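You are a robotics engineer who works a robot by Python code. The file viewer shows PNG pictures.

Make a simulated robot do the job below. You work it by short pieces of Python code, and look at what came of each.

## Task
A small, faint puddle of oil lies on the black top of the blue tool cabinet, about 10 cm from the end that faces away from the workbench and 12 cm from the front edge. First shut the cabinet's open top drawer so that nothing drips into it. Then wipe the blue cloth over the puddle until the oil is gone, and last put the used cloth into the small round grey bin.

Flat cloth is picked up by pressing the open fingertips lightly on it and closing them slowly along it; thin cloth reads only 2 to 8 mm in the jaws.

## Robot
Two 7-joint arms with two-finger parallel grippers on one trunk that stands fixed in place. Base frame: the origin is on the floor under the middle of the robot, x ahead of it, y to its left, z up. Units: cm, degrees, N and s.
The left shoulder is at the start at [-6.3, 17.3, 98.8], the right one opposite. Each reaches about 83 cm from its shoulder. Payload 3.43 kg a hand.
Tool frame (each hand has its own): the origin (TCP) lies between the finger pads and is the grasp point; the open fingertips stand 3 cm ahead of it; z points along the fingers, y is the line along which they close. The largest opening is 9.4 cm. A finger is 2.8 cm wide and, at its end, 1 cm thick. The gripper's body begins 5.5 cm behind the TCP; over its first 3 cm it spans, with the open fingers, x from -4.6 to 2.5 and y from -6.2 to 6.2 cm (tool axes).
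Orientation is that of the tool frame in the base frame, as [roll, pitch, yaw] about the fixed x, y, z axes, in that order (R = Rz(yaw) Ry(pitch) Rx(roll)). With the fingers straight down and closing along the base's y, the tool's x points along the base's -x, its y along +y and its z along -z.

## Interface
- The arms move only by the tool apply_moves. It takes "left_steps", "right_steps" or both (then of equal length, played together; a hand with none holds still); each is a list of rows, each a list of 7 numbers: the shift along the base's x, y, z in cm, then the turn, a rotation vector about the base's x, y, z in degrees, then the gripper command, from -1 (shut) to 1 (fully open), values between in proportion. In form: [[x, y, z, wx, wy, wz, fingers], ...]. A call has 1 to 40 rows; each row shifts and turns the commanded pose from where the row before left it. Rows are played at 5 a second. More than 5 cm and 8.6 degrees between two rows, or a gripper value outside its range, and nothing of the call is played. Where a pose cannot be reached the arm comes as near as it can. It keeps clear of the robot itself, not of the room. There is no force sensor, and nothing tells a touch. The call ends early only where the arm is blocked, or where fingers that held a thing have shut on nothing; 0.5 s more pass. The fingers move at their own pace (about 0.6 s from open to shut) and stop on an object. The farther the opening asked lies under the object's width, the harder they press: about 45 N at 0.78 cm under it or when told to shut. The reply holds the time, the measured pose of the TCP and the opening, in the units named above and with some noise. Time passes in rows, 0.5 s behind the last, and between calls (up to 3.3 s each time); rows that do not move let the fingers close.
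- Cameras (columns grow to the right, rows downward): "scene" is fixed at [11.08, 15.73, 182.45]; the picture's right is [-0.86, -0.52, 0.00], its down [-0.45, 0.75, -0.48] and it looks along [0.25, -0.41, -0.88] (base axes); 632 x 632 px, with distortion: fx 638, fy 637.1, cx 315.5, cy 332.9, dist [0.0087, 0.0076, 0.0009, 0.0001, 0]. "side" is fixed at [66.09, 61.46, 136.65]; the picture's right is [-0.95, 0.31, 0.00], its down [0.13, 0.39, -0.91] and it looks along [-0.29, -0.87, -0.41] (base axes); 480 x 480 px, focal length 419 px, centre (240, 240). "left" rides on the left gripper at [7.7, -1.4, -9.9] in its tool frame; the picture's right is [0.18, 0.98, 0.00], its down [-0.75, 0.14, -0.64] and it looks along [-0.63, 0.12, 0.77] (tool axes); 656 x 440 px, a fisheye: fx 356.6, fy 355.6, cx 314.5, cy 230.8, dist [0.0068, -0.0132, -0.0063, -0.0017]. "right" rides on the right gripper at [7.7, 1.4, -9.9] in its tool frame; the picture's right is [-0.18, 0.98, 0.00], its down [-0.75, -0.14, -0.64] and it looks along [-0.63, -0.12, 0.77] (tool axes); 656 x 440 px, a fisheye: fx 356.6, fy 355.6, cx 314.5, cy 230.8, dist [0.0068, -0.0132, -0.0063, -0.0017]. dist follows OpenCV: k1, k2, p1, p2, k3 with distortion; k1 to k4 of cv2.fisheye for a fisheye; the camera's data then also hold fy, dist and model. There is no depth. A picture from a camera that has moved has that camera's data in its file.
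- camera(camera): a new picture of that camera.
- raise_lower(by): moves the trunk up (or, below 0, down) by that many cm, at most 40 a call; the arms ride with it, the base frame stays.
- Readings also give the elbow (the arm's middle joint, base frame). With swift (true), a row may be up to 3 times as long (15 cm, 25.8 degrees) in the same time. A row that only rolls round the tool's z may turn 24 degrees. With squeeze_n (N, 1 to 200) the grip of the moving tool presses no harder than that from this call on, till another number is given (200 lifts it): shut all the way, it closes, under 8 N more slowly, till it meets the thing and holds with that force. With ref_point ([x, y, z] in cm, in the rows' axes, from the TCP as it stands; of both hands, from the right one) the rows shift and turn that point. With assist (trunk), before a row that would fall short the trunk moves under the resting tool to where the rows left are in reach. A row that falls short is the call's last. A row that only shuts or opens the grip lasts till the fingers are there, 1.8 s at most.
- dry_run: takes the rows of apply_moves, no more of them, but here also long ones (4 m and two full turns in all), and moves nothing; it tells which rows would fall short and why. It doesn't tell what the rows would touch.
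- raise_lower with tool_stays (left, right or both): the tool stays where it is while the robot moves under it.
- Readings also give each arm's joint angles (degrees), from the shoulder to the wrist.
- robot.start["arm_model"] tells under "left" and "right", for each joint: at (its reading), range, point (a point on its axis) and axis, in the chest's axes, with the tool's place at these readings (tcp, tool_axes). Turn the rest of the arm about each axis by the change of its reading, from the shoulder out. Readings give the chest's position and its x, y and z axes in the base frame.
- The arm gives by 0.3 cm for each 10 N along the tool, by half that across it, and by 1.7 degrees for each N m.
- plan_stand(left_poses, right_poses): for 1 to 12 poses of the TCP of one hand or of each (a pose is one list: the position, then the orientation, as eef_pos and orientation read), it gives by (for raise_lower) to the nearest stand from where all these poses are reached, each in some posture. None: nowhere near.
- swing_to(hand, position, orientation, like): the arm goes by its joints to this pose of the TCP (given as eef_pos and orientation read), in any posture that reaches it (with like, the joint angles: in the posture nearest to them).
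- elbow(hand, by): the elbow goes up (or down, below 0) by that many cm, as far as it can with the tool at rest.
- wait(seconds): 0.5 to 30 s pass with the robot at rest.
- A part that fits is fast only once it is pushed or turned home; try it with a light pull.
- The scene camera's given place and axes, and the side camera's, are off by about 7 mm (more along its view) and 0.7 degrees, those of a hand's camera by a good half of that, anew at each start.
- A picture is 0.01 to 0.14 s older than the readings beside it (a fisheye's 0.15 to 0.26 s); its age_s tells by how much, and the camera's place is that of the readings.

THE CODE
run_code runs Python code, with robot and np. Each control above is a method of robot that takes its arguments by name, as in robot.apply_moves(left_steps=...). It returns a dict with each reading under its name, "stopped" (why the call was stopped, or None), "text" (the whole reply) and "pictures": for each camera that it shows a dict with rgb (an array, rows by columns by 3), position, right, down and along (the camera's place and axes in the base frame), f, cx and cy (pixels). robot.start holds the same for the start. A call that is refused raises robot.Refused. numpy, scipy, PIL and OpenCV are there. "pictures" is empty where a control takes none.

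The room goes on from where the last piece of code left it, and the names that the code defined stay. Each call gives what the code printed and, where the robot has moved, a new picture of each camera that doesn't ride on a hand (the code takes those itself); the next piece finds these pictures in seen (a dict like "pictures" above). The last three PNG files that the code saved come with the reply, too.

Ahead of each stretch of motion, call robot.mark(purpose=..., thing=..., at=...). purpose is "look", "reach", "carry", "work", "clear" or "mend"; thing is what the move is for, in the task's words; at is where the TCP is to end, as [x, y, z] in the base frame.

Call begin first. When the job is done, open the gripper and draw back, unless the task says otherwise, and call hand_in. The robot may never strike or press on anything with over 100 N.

Request:
begin()

```text
The code runs in /workdir/runs/start0.
time_s: 0.0
left_eef_pos: [29.8, 26.47, 112.36]
left_orientation: [-180.0, 0.0, -180.0]
left_width: 9.42
left_joint angles: [-6.6, -3.2, 2.3, 85.2, -20.9, 91.7, 5.5]
left_elbow: [-0.15, 28.13, 128.9]
right_eef_pos: [21.58, -29.25, 123.0]
right_orientation: [180.0, 0.0, 180.0]
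right_width: 9.37
right_joint angles: [25.6, -14.0, 26.3, 73.3, -14.6, 109.6, -7.0]
right_elbow: [-4.95, -25.28, 130.23]
trunk travel left (down, up): [-26.6, 7.0]
chest position: [-9.29, 0.01, 99.18]
chest axes: [[0.9881, -0.0002, -0.154], [0.0002, 1.0, 0.0], [0.154, 0.0, 0.9881]]
at 0 s; pictures: scene, side
```

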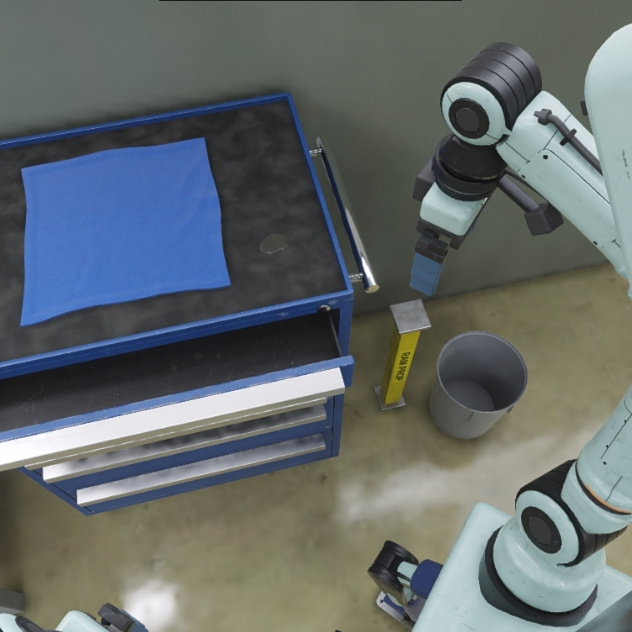

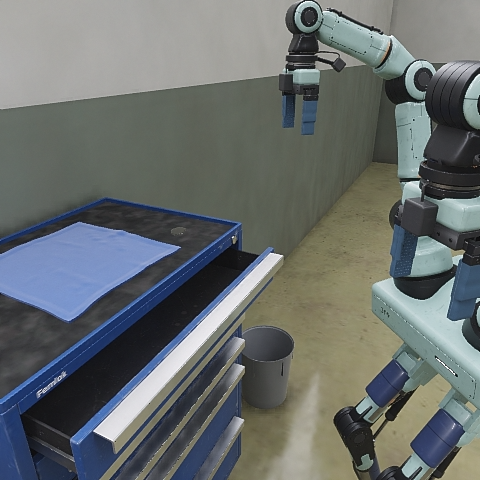

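```python
from PIL import Image
import cv2, json
print(robot.start.keys())
for k,v in robot.start.items():
    if k not in('pictures',): print(k, v)
P0=robot.start['pictures']
for k,p in P0.items():
    print(k,{a:b for a,b in p.items() if a!='rgb'})
def save(name,img,s=1):
    im=Image.fromarray(img)
    if s!=1: im=im.resize((int(im.width*s),int(im.height*s)),Image.BICUBIC)
    im.save(name)
save('scene0.png',P0['scene']['rgb'],2)
save('side0.png',P0['side']['rgb'],2)
L0=robot.camera(camera='left')['pictures']['left']
R0=robot.camera(camera='right')['pictures']['right']
for p in (L0,R0): print({a:b for a,b in p.items() if a!='rgb'})
save('hands0.png',np.vstack([L0['rgb'],R0['rgb']]),1.5)
```

```text
dict_keys(['stopped', 'text', 'time_s', 'left_eef_pos', 'left_orientation', 'left_width', 'left_joint angles', 'left_elbow', 'right_eef_pos', 'right_orientation', 'right_width', 'right_joint angles', 'right_elbow', 'trunk travel left (down, up)', 'chest position', 'chest axes', 'pictures', 'arm_model'])
stopped None
text time_s: 0.0
left_eef_pos: [29.8, 26.47, 112.36]
left_orientation: [-180.0, 0.0, -180.0]
left_width: 9.42
left_joint angles: [-6.6, -3.2, 2.3, 85.2, -20.9, 91.7, 5.5]
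left_elbow: [-0.15, 28.13, 128.9]
right_eef_pos: [21.58, -29.25, 123.0]
right_orientation: [180.0, 0.0, 180.0]
right_width: 9.37
right_joint angles: [25.6, -14.0, 26.3, 73.3, -14.6, 109.6, -7.0]
right_elbow: [-4.95, -25.28, 130.23]
trunk travel left (down, up): [-26.6, 7.0]
chest position: [-9.29, 0.01, 99.18]
chest axes: [[0.9881, -0.0002, -0.154], [0.0002, 1.0, 0.0], [0.154, 0.0, 0.9881]]
time_s 0.0
left_eef_pos [29.8, 26.47, 112.36]
left_orientation [-180.0, 0.0, -180.0]
left_width 9.42
left_joint angles [-6.6, -3.2, 2.3, 85.2, -20.9, 91.7, 5.5]
left_elbow [-0.15, 28.13, 128.9]
right_eef_pos [21.58, -29.25, 123.0]
right_orientation [180.0, 0.0, 180.0]
right_width 9.37
right_joint angles [25.6, -14.0, 26.3, 73.3, -14.6, 109.6, -7.0]
right_elbow [-4.95, -25.28, 130.23]
trunk travel left (down, up) [-26.6, 7.0]
chest position [-9.29, 0.01, 99.18]
chest axes [[0.9881, -0.0002, -0.154], [0.0002, 1.0, 0.0], [0.154, 0.0, 0.9881]]
arm_model {'left': {'at': [-6.6, -3.22, 2.27, 85.23, -20.89, 91.72, 5.52], 'range': [[-129.0, 129.0], [-84.0, 118.0], [-147.0, 147.0], [2.0, 147.0], [-164.0, 164.0], [-115.0, 115.0], [-172.0, 172.0]], 'point': [[3.0, 11.92, -14.85], [3.0, 17.34, 0.0], [2.46, 20.71, 9.05], [4.7, 28.13, 30.54], [13.53, 28.49, 35.56], [33.33, 26.54, 39.26], [34.41, 26.54, 32.35]], 'axis': [[0.0, 0.3429, 0.9394], [0.1149, 0.9331, -0.3406], [0.0557, -0.3484, -0.9357], [0.1542, 0.9289, -0.3367], [-0.9784, 0.0961, -0.1829], [0.095, 0.9954, 0.0148], [-0.154, 0.0, 0.9881]], 'slides': [False, False, False, False, False, False, False], 'tcp': [36.49, 26.54, 19.01], 'tool_axes': [[-0.9881, -0.0001, -0.154], [-0.0001, 1.0, 0.0], [0.154, 0.0, -0.9881]]}, 'right': {'at': [25.55, -14.02, 26.34, 73.33, -14.59, 109.59, -7.04], 'range': [[-129.0, 129.0], [-84.0, 118.0], [-147.0, 147.0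], [2.0, 147.0], [-164.0, 164.0], [-115.0, 115.0], [-172.0, 172.0]], 'point': [[3.0, -11.92, -14.85], [3.0, -17.34, 0.0], [0.89, -19.61, 9.16], [-0.58, -25.09, 31.29], [5.99, -26.94, 38.83], [23.63, -29.28, 48.45], [24.71, -29.28, 41.53]], 'axis': [[0.0, 0.3429, -0.9394], [0.4313, 0.8475, 0.3094], [-0.2185, -0.2345, 0.9472], [-0.0018, 0.9708, 0.24], [0.8721, -0.1159, 0.4754], [0.1215, 0.9924, 0.019], [0.1543, 0.0001, -0.988]], 'slides': [False, False, False, False, False, False, False], 'tcp': [26.8, -29.28, 28.19], 'tool_axes': [[-0.988, 0.0003, -0.1543], [0.0003, 1.0, 0.0001], [0.1543, 0.0001, -0.988]]}}
scene {'position': array([ 11.08,  15.73, 182.45]), 'right': array([-0.8557, -0.5175,  0.    ]), 'down': array([-0.4549,  0.752 , -0.477 ]), 'along': array([ 0.2469, -0.4082, -0.8789]), 'f': 638.0, 'cx': 315.5, 'cy': 332.9, 'fy': 637.1, 'dist': array([0.0087, 0.0076, 0.0009, 0.0001, 0.    ]), 'model': 'radial', 'age_s': 0.093}
right {'position': array([ 13.74, -27.77, 132.93]), 'right': array([ 0.1856,  0.9826, -0.0011]), 'down': array([ 0.7531, -0.1415,  0.6425]), 'along': array([ 0.6312, -0.12  , -0.7663]), 'f': 356.6, 'cx': 314.5, 'cy': 230.8, 'fy': 355.6, 'dist': array([ 0.0068, -0.0132, -0.0063, -0.0017]), 'model': 'fisheye', 'age_s': 0.236}
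left {'position': array([ 21.98,  25.01, 122.37]), 'right': array([-1.842e-01,  9.829e-01, -6.000e-04]), 'down': array([0.753 , 0.1416, 0.6426]), 'along': array([ 0.6316,  0.1179, -0.7662]), 'f': 356.6, 'cx': 314.5, 'cy': 230.8, 'fy': 355.6, 'dist': array([ 0.0068, -0.0132, -0.0063, -0.0017]), 'model': 'fisheye', 'age_s': 0.23}
side {'position': array([ 66.09,  61.46, 136.65]), 'right': array([-0.9495,  0.3138,  0.    ]), 'down': array([ 0.1281,  0.3875, -0.9129]), 'along': array([-0.2865, -0.8668, -0.4081]), 'f': 418.6, 'cx': 240.0, 'cy': 240.0, 'age_s': 0.119}
{'position': array([ 21.98,  25.01, 122.37]), 'right': array([-1.842e-01,  9.829e-01, -6.000e-04]), 'down': array([0.753 , 0.1416, 0.6426]), 'along': array([ 0.6316,  0.1179, -0.7662]), 'f': 356.6, 'cx': 314.5, 'cy': 230.8, 'fy': 355.6, 'dist': array([ 0.0068, -0.0132, -0.0063, -0.0017]), 'model': 'fisheye', 'age_s': 0.23}
{'position': array([ 13.74, -27.77, 132.93]), 'right': array([ 0.1856,  0.9826, -0.0011]), 'down': array([ 0.7531, -0.1415,  0.6425]), 'along': array([ 0.6312, -0.12  , -0.7663]), 'f': 356.6, 'cx': 314.5, 'cy': 230.8, 'fy': 355.6, 'dist': array([ 0.0068, -0.0132, -0.0063, -0.0017]), 'model': 'fisheye', 'age_s': 0.236}
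at 0 s; pictures: scene0.png, side0.png, hands0.png
```

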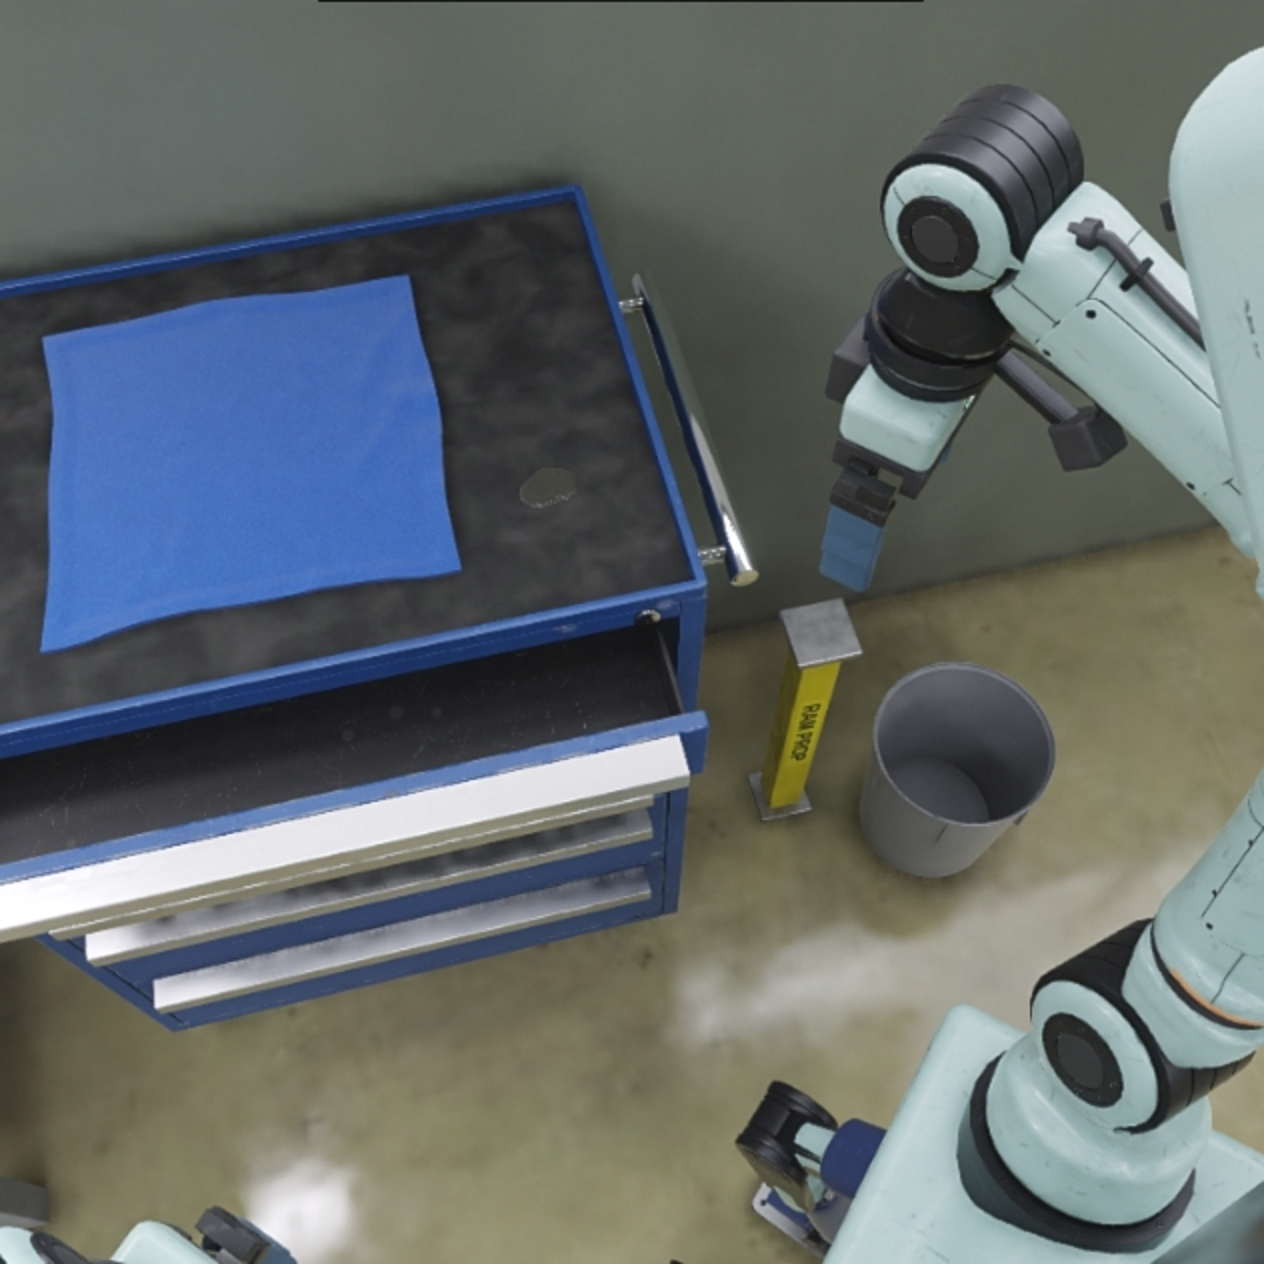

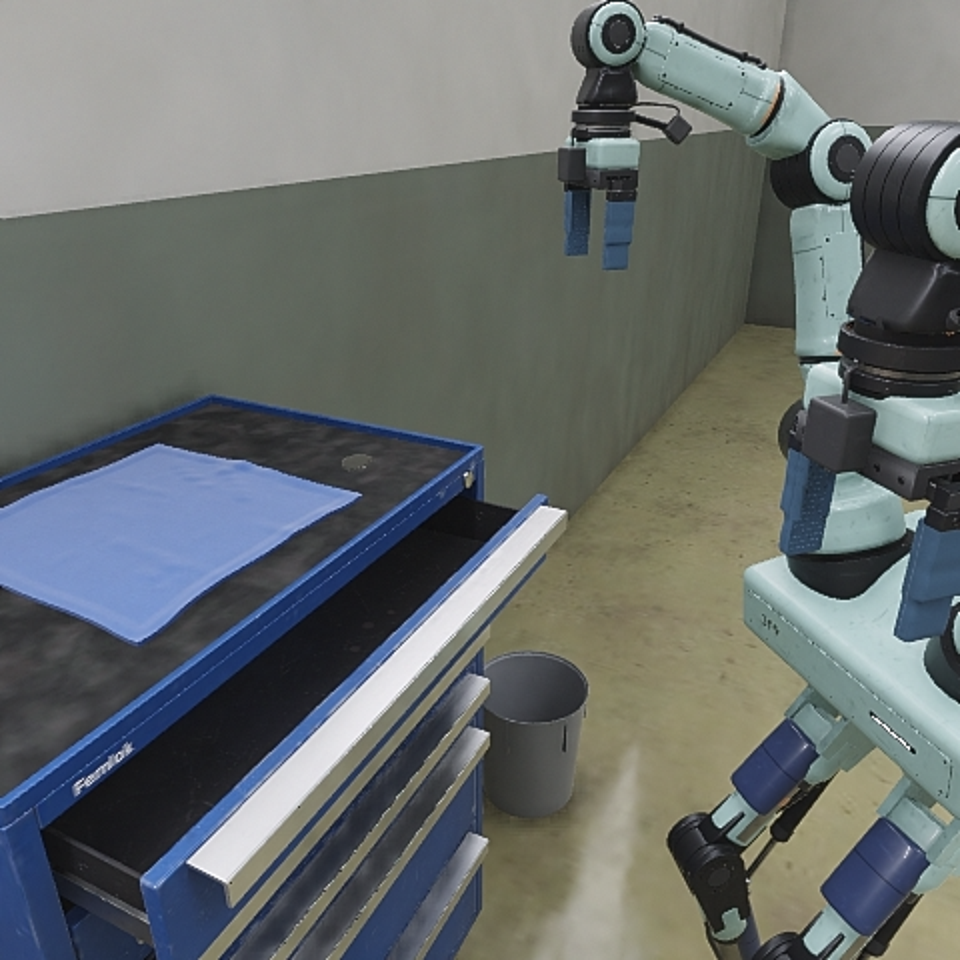

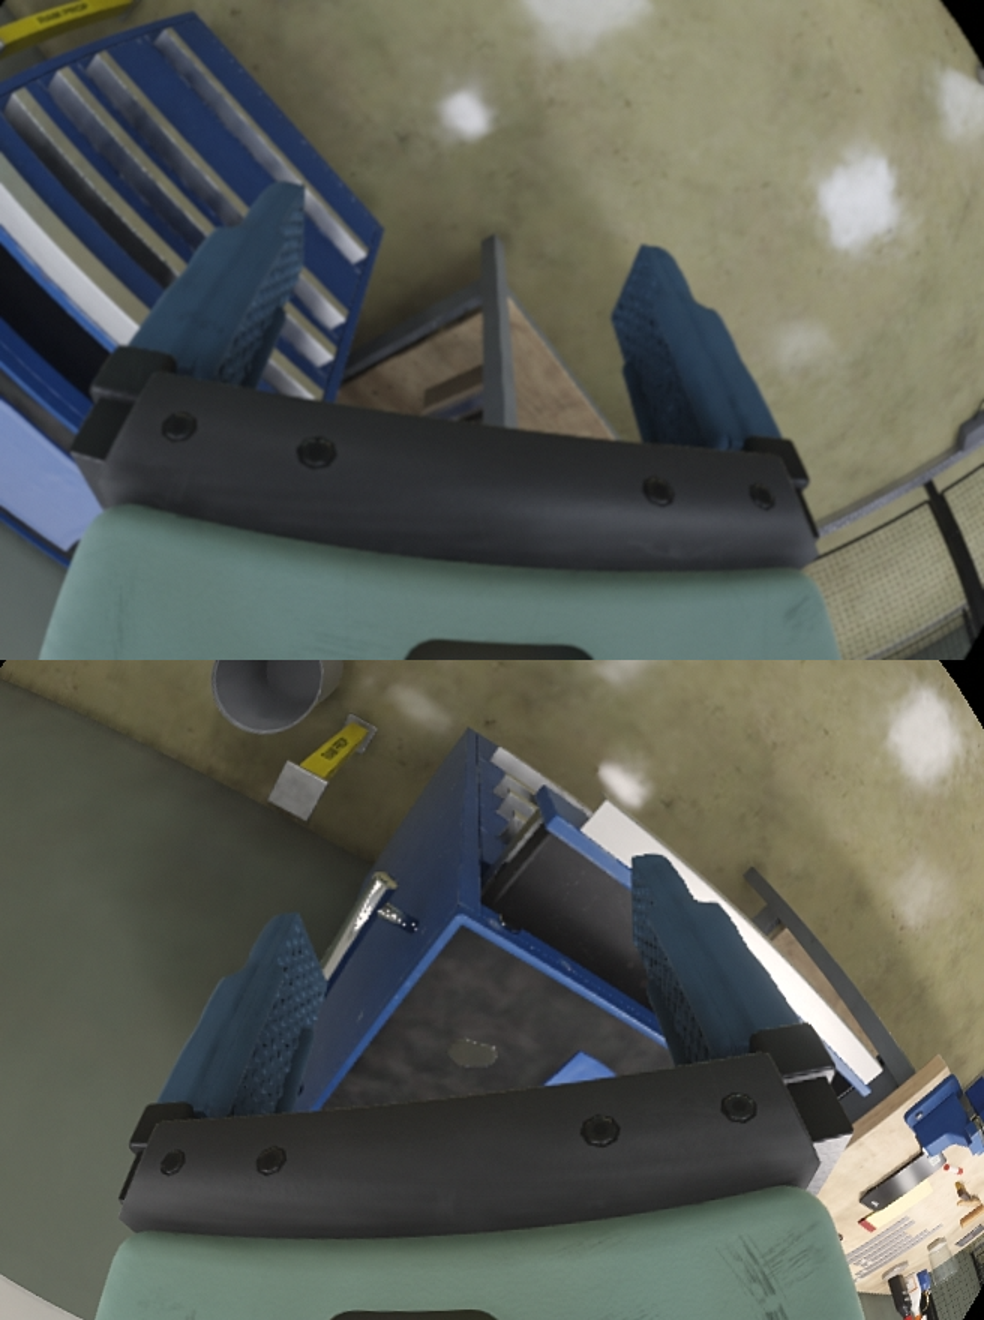

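```python
from PIL import ImageDraw
def Kof(p): return np.array([[p['f'],0,p['cx']],[0,p.get('fy',p['f']),p['cy']],[0,0,1.]])
def Rof(p):
    M=np.array([p['right'],p['down'],p['along']],float).T
    u,s,vt=np.linalg.svd(M); return u@vt
def ray(p,uv):
    uv=np.array(uv,float).reshape(1,1,2); K=Kof(p)
    if p.get('model')=='fisheye':
        x=(uv[0,0,0]-K[0,2])/K[0,0]; y=(uv[0,0,1]-K[1,2])/K[1,1]
        td=np.hypot(x,y); t=td; k=p['dist']
        for i in range(30): t=td/(1+k[0]*t**2+k[1]*t**4+k[2]*t**6+k[3]*t**8)
        d=np.array([np.sin(t)*x/td,np.sin(t)*y/td,np.cos(t)])
    else:
        n=cv2.undistortPoints(uv,K,np.array(p.get('dist',np.zeros(5)),float))[0,0]
        d=np.array([n[0],n[1],1.])
    d=Rof(p)@d
    return np.array(p['position'],float), d/np.linalg.norm(d)
def proj(p,X):
    X=np.atleast_2d(np.array(X,float)); c=(X-p['position'])@Rof(p); K=Kof(p)
    if p.get('model')=='fisheye':
        r=np.hypot(c[:,0],c[:,1]); t=np.arctan2(r,c[:,2]); k=p['dist']
        td=t*(1+k[0]*t**2+k[1]*t**4+k[2]*t**6+k[3]*t**8)
        return np.c_[K[0,0]*td*c[:,0]/r+K[0,2],K[1,1]*td*c[:,1]/r+K[1,2]]
    return cv2.projectPoints(c,np.zeros(3),np.zeros(3),K,np.array(p.get('dist',np.zeros(5)),float))[0][:,0]
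def tri(*obs):
    A=np.zeros((3,3));b=np.zeros(3);rs=[]
    for p,uv in obs:
        o,d=ray(p,uv); M=np.eye(3)-np.outer(d,d); A+=M;b+=M@o; rs.append((o,M))
    X=np.linalg.solve(A,b)
    return X.round(2),[round(float(np.linalg.norm(M@(X-o))),2) for o,M in rs]
def onz(p,uv,z):
    o,d=ray(p,uv); return (o+d*(z-o[2])/d[2]).round(2)
def crop(p,box,s=6,grid=10,gamma=1.0):
    x0,y0,x1,y1=box
    a=p['rgb'][y0:y1,x0:x1]
    if gamma!=1: a=(255*(a/255.)**gamma).astype(np.uint8)
    im=Image.fromarray(a).resize((a.shape[1]*s,a.shape[0]*s),Image.BICUBIC)
    d=ImageDraw.Draw(im)
    if grid:
        for x in range((x0//grid+1)*grid,x1,grid):
            X=(x-x0+.5)*s; d.line([X,0,X,8],fill=(255,255,0)); d.text((X+1,8),str(x),fill=(255,255,0))
            for y in range((y0//grid+1)*grid,y1,grid):
                Y=(y-y0+.5)*s; d.ellipse([X-1,Y-1,X+1,Y+1],fill=(255,255,0))
        for y in range((y0//grid+1)*grid,y1,grid):
            Y=(y-y0+.5)*s; d.line([0,Y,8,Y],fill=(255,255,0)); d.text((9,Y-5),str(y),fill=(255,255,0))
    return im
def sheet(name,ims,cols=2):
    w=max(i.width for i in ims);h=max(i.height for i in ims)
    rows=(len(ims)+cols-1)//cols
    S=Image.new('RGB',(w*cols,h*rows))
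    for k,i in enumerate(ims): S.paste(i,((k%cols)*w,(k//cols)*h))
    S.save(name)
SC,SD=P0['scene'],P0['side']
crop(SC,(210,210,400,410),6).save('a.png')
crop(SD,(150,200,300,300),8).save('b.png')
crop(R0,(270,70,450,290),6).save('c.png')
```

```text
at 0 s; pictures: a.png, b.png, c.png
```

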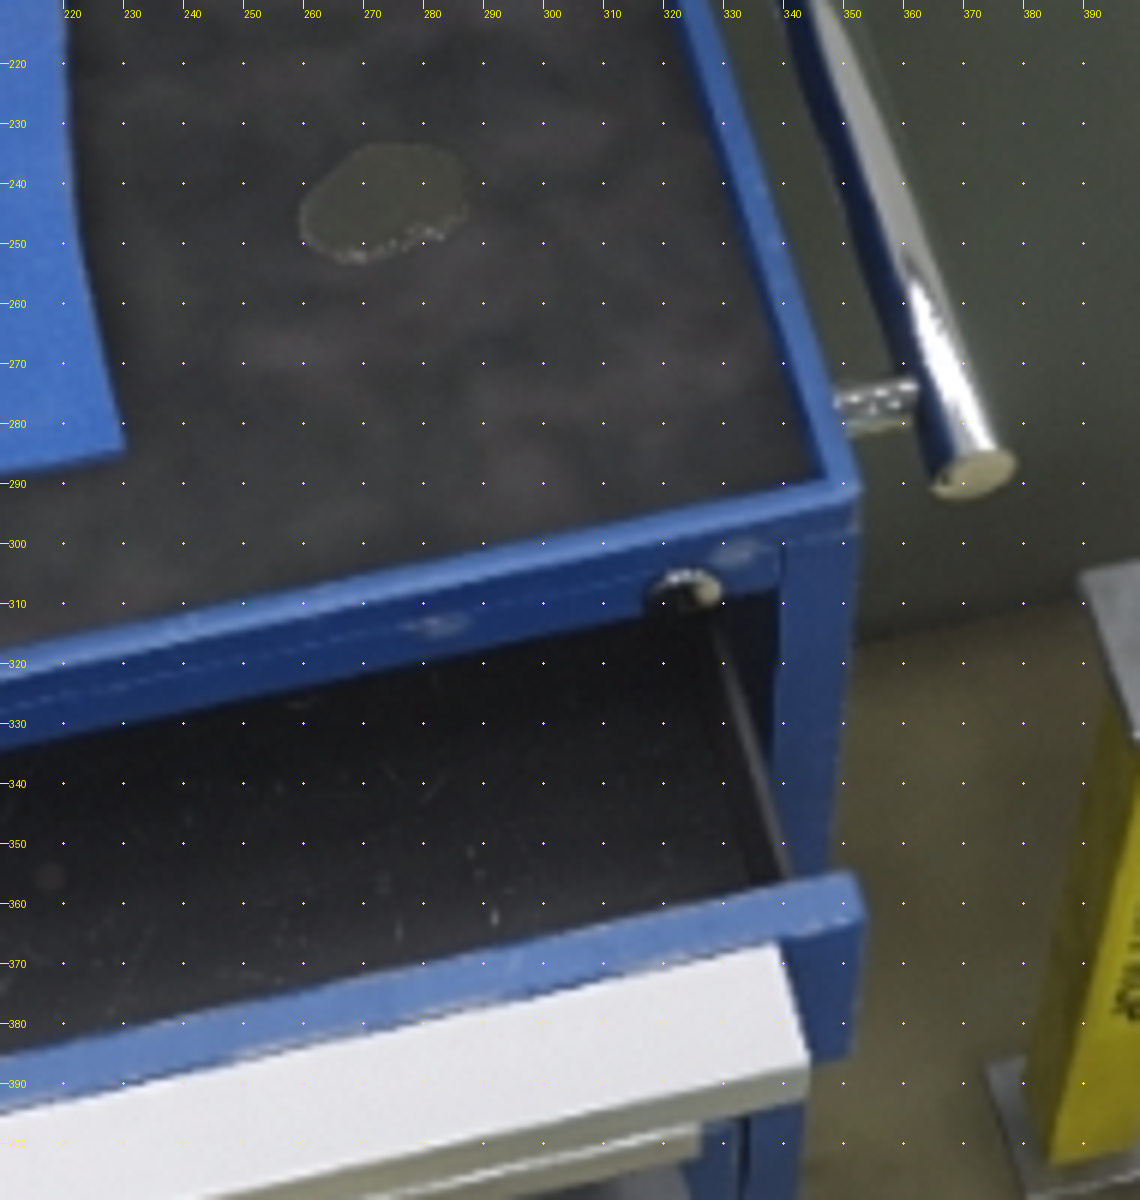

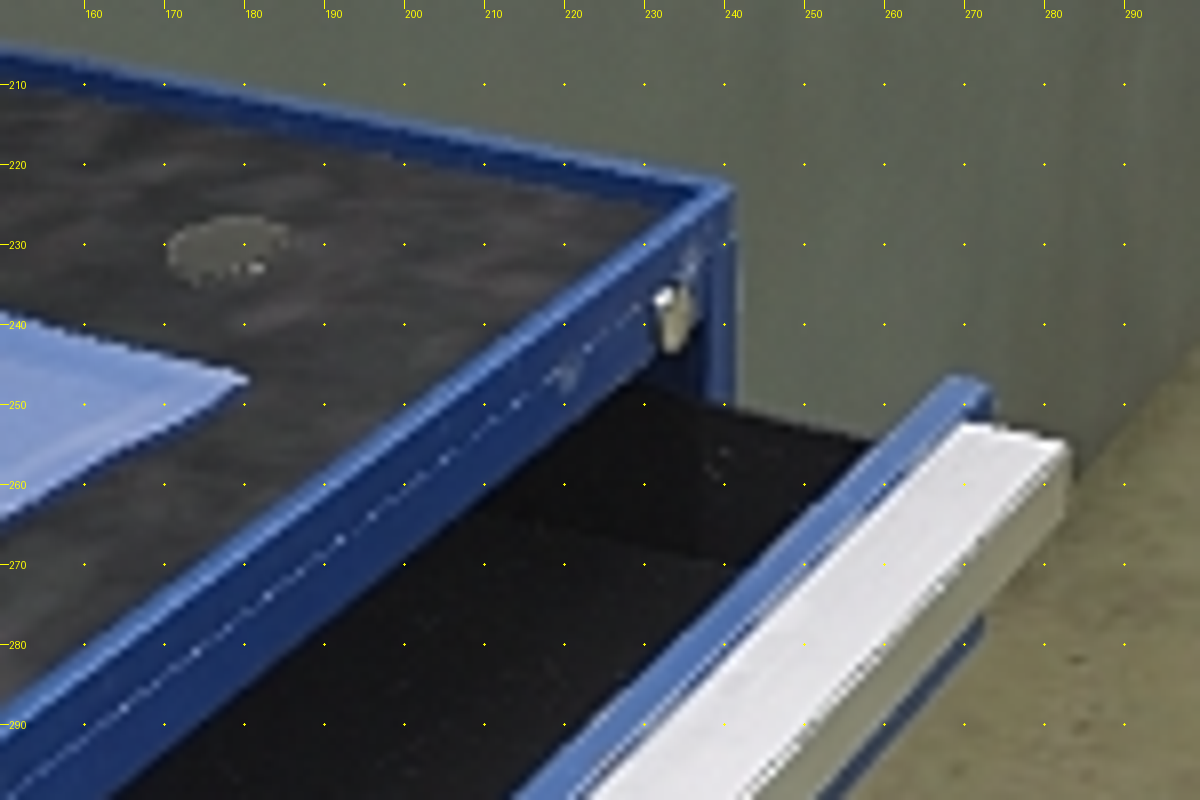

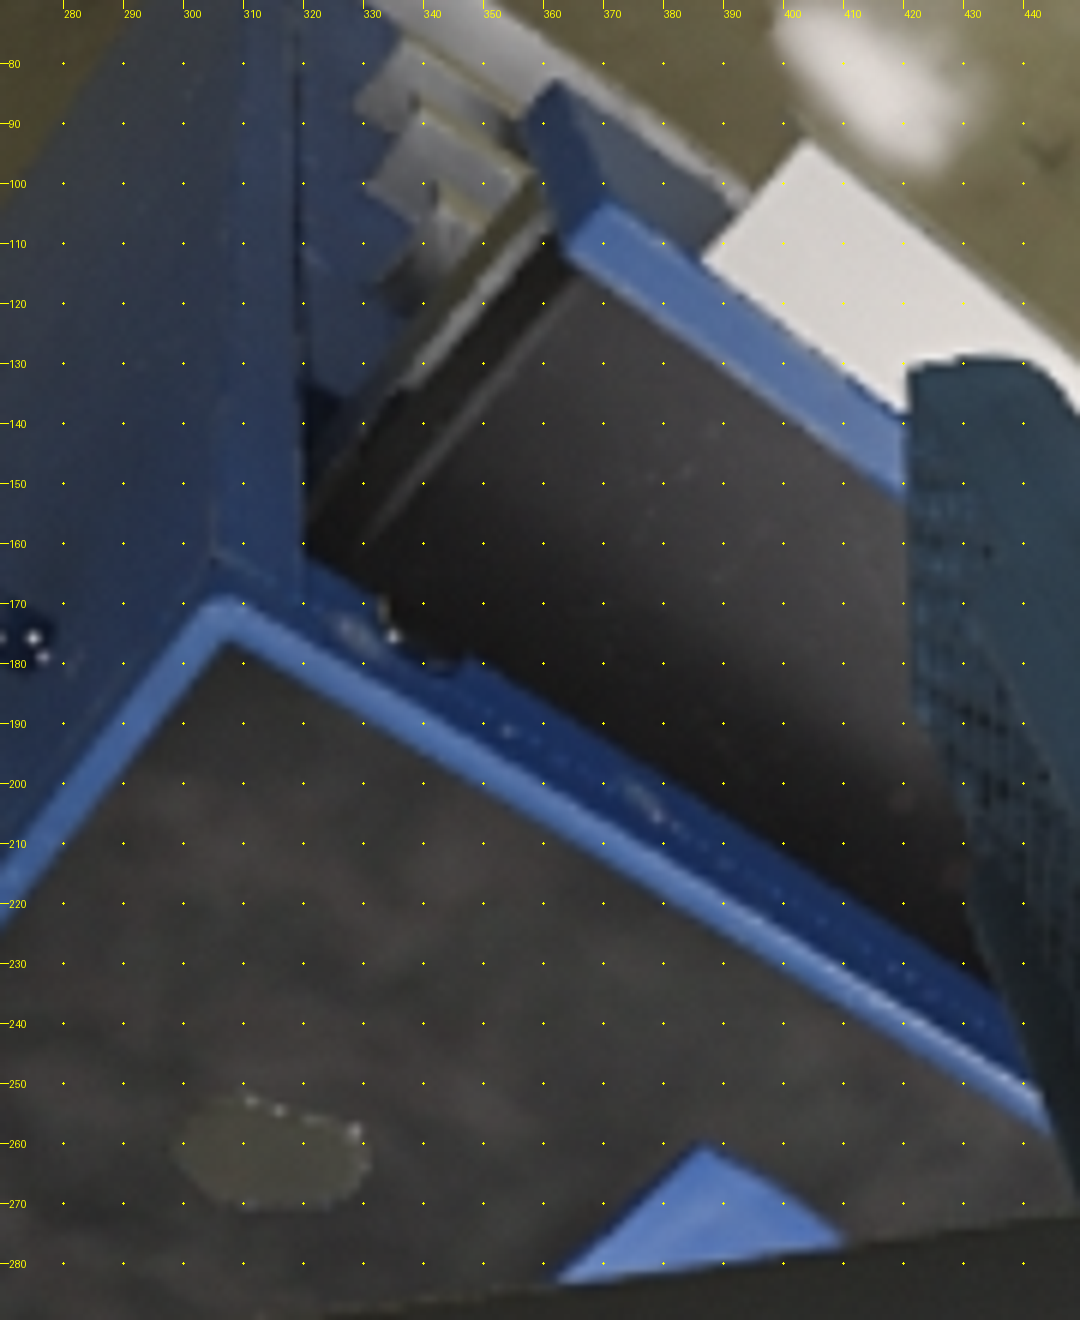

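```python
sheet('a.png',[crop(SC,(190,80,310,160),6),crop(SC,(0,130,120,210),6),crop(SC,(0,300,120,390),6),crop(SC,(0,425,120,525),6),crop(SC,(280,380,400,470),6),crop(SC,(375,230,475,340),5)])
sheet('b.png',[crop(SD,(60,185,160,255),6),crop(SD,(30,290,130,350),6),crop(SD,(0,380,130,480),6),crop(SD,(210,315,310,415),6),crop(SD,(265,70,335,150),6)])
sheet('c.png',[crop(SC,(415,320,540,445),6),crop(R0,(130,0,260,115),6),crop(L0,(140,100,280,230),5),crop(R0,(280,30,350,90),8)])
```

```text
at 0 s; pictures: a.png, b.png, c.png
```

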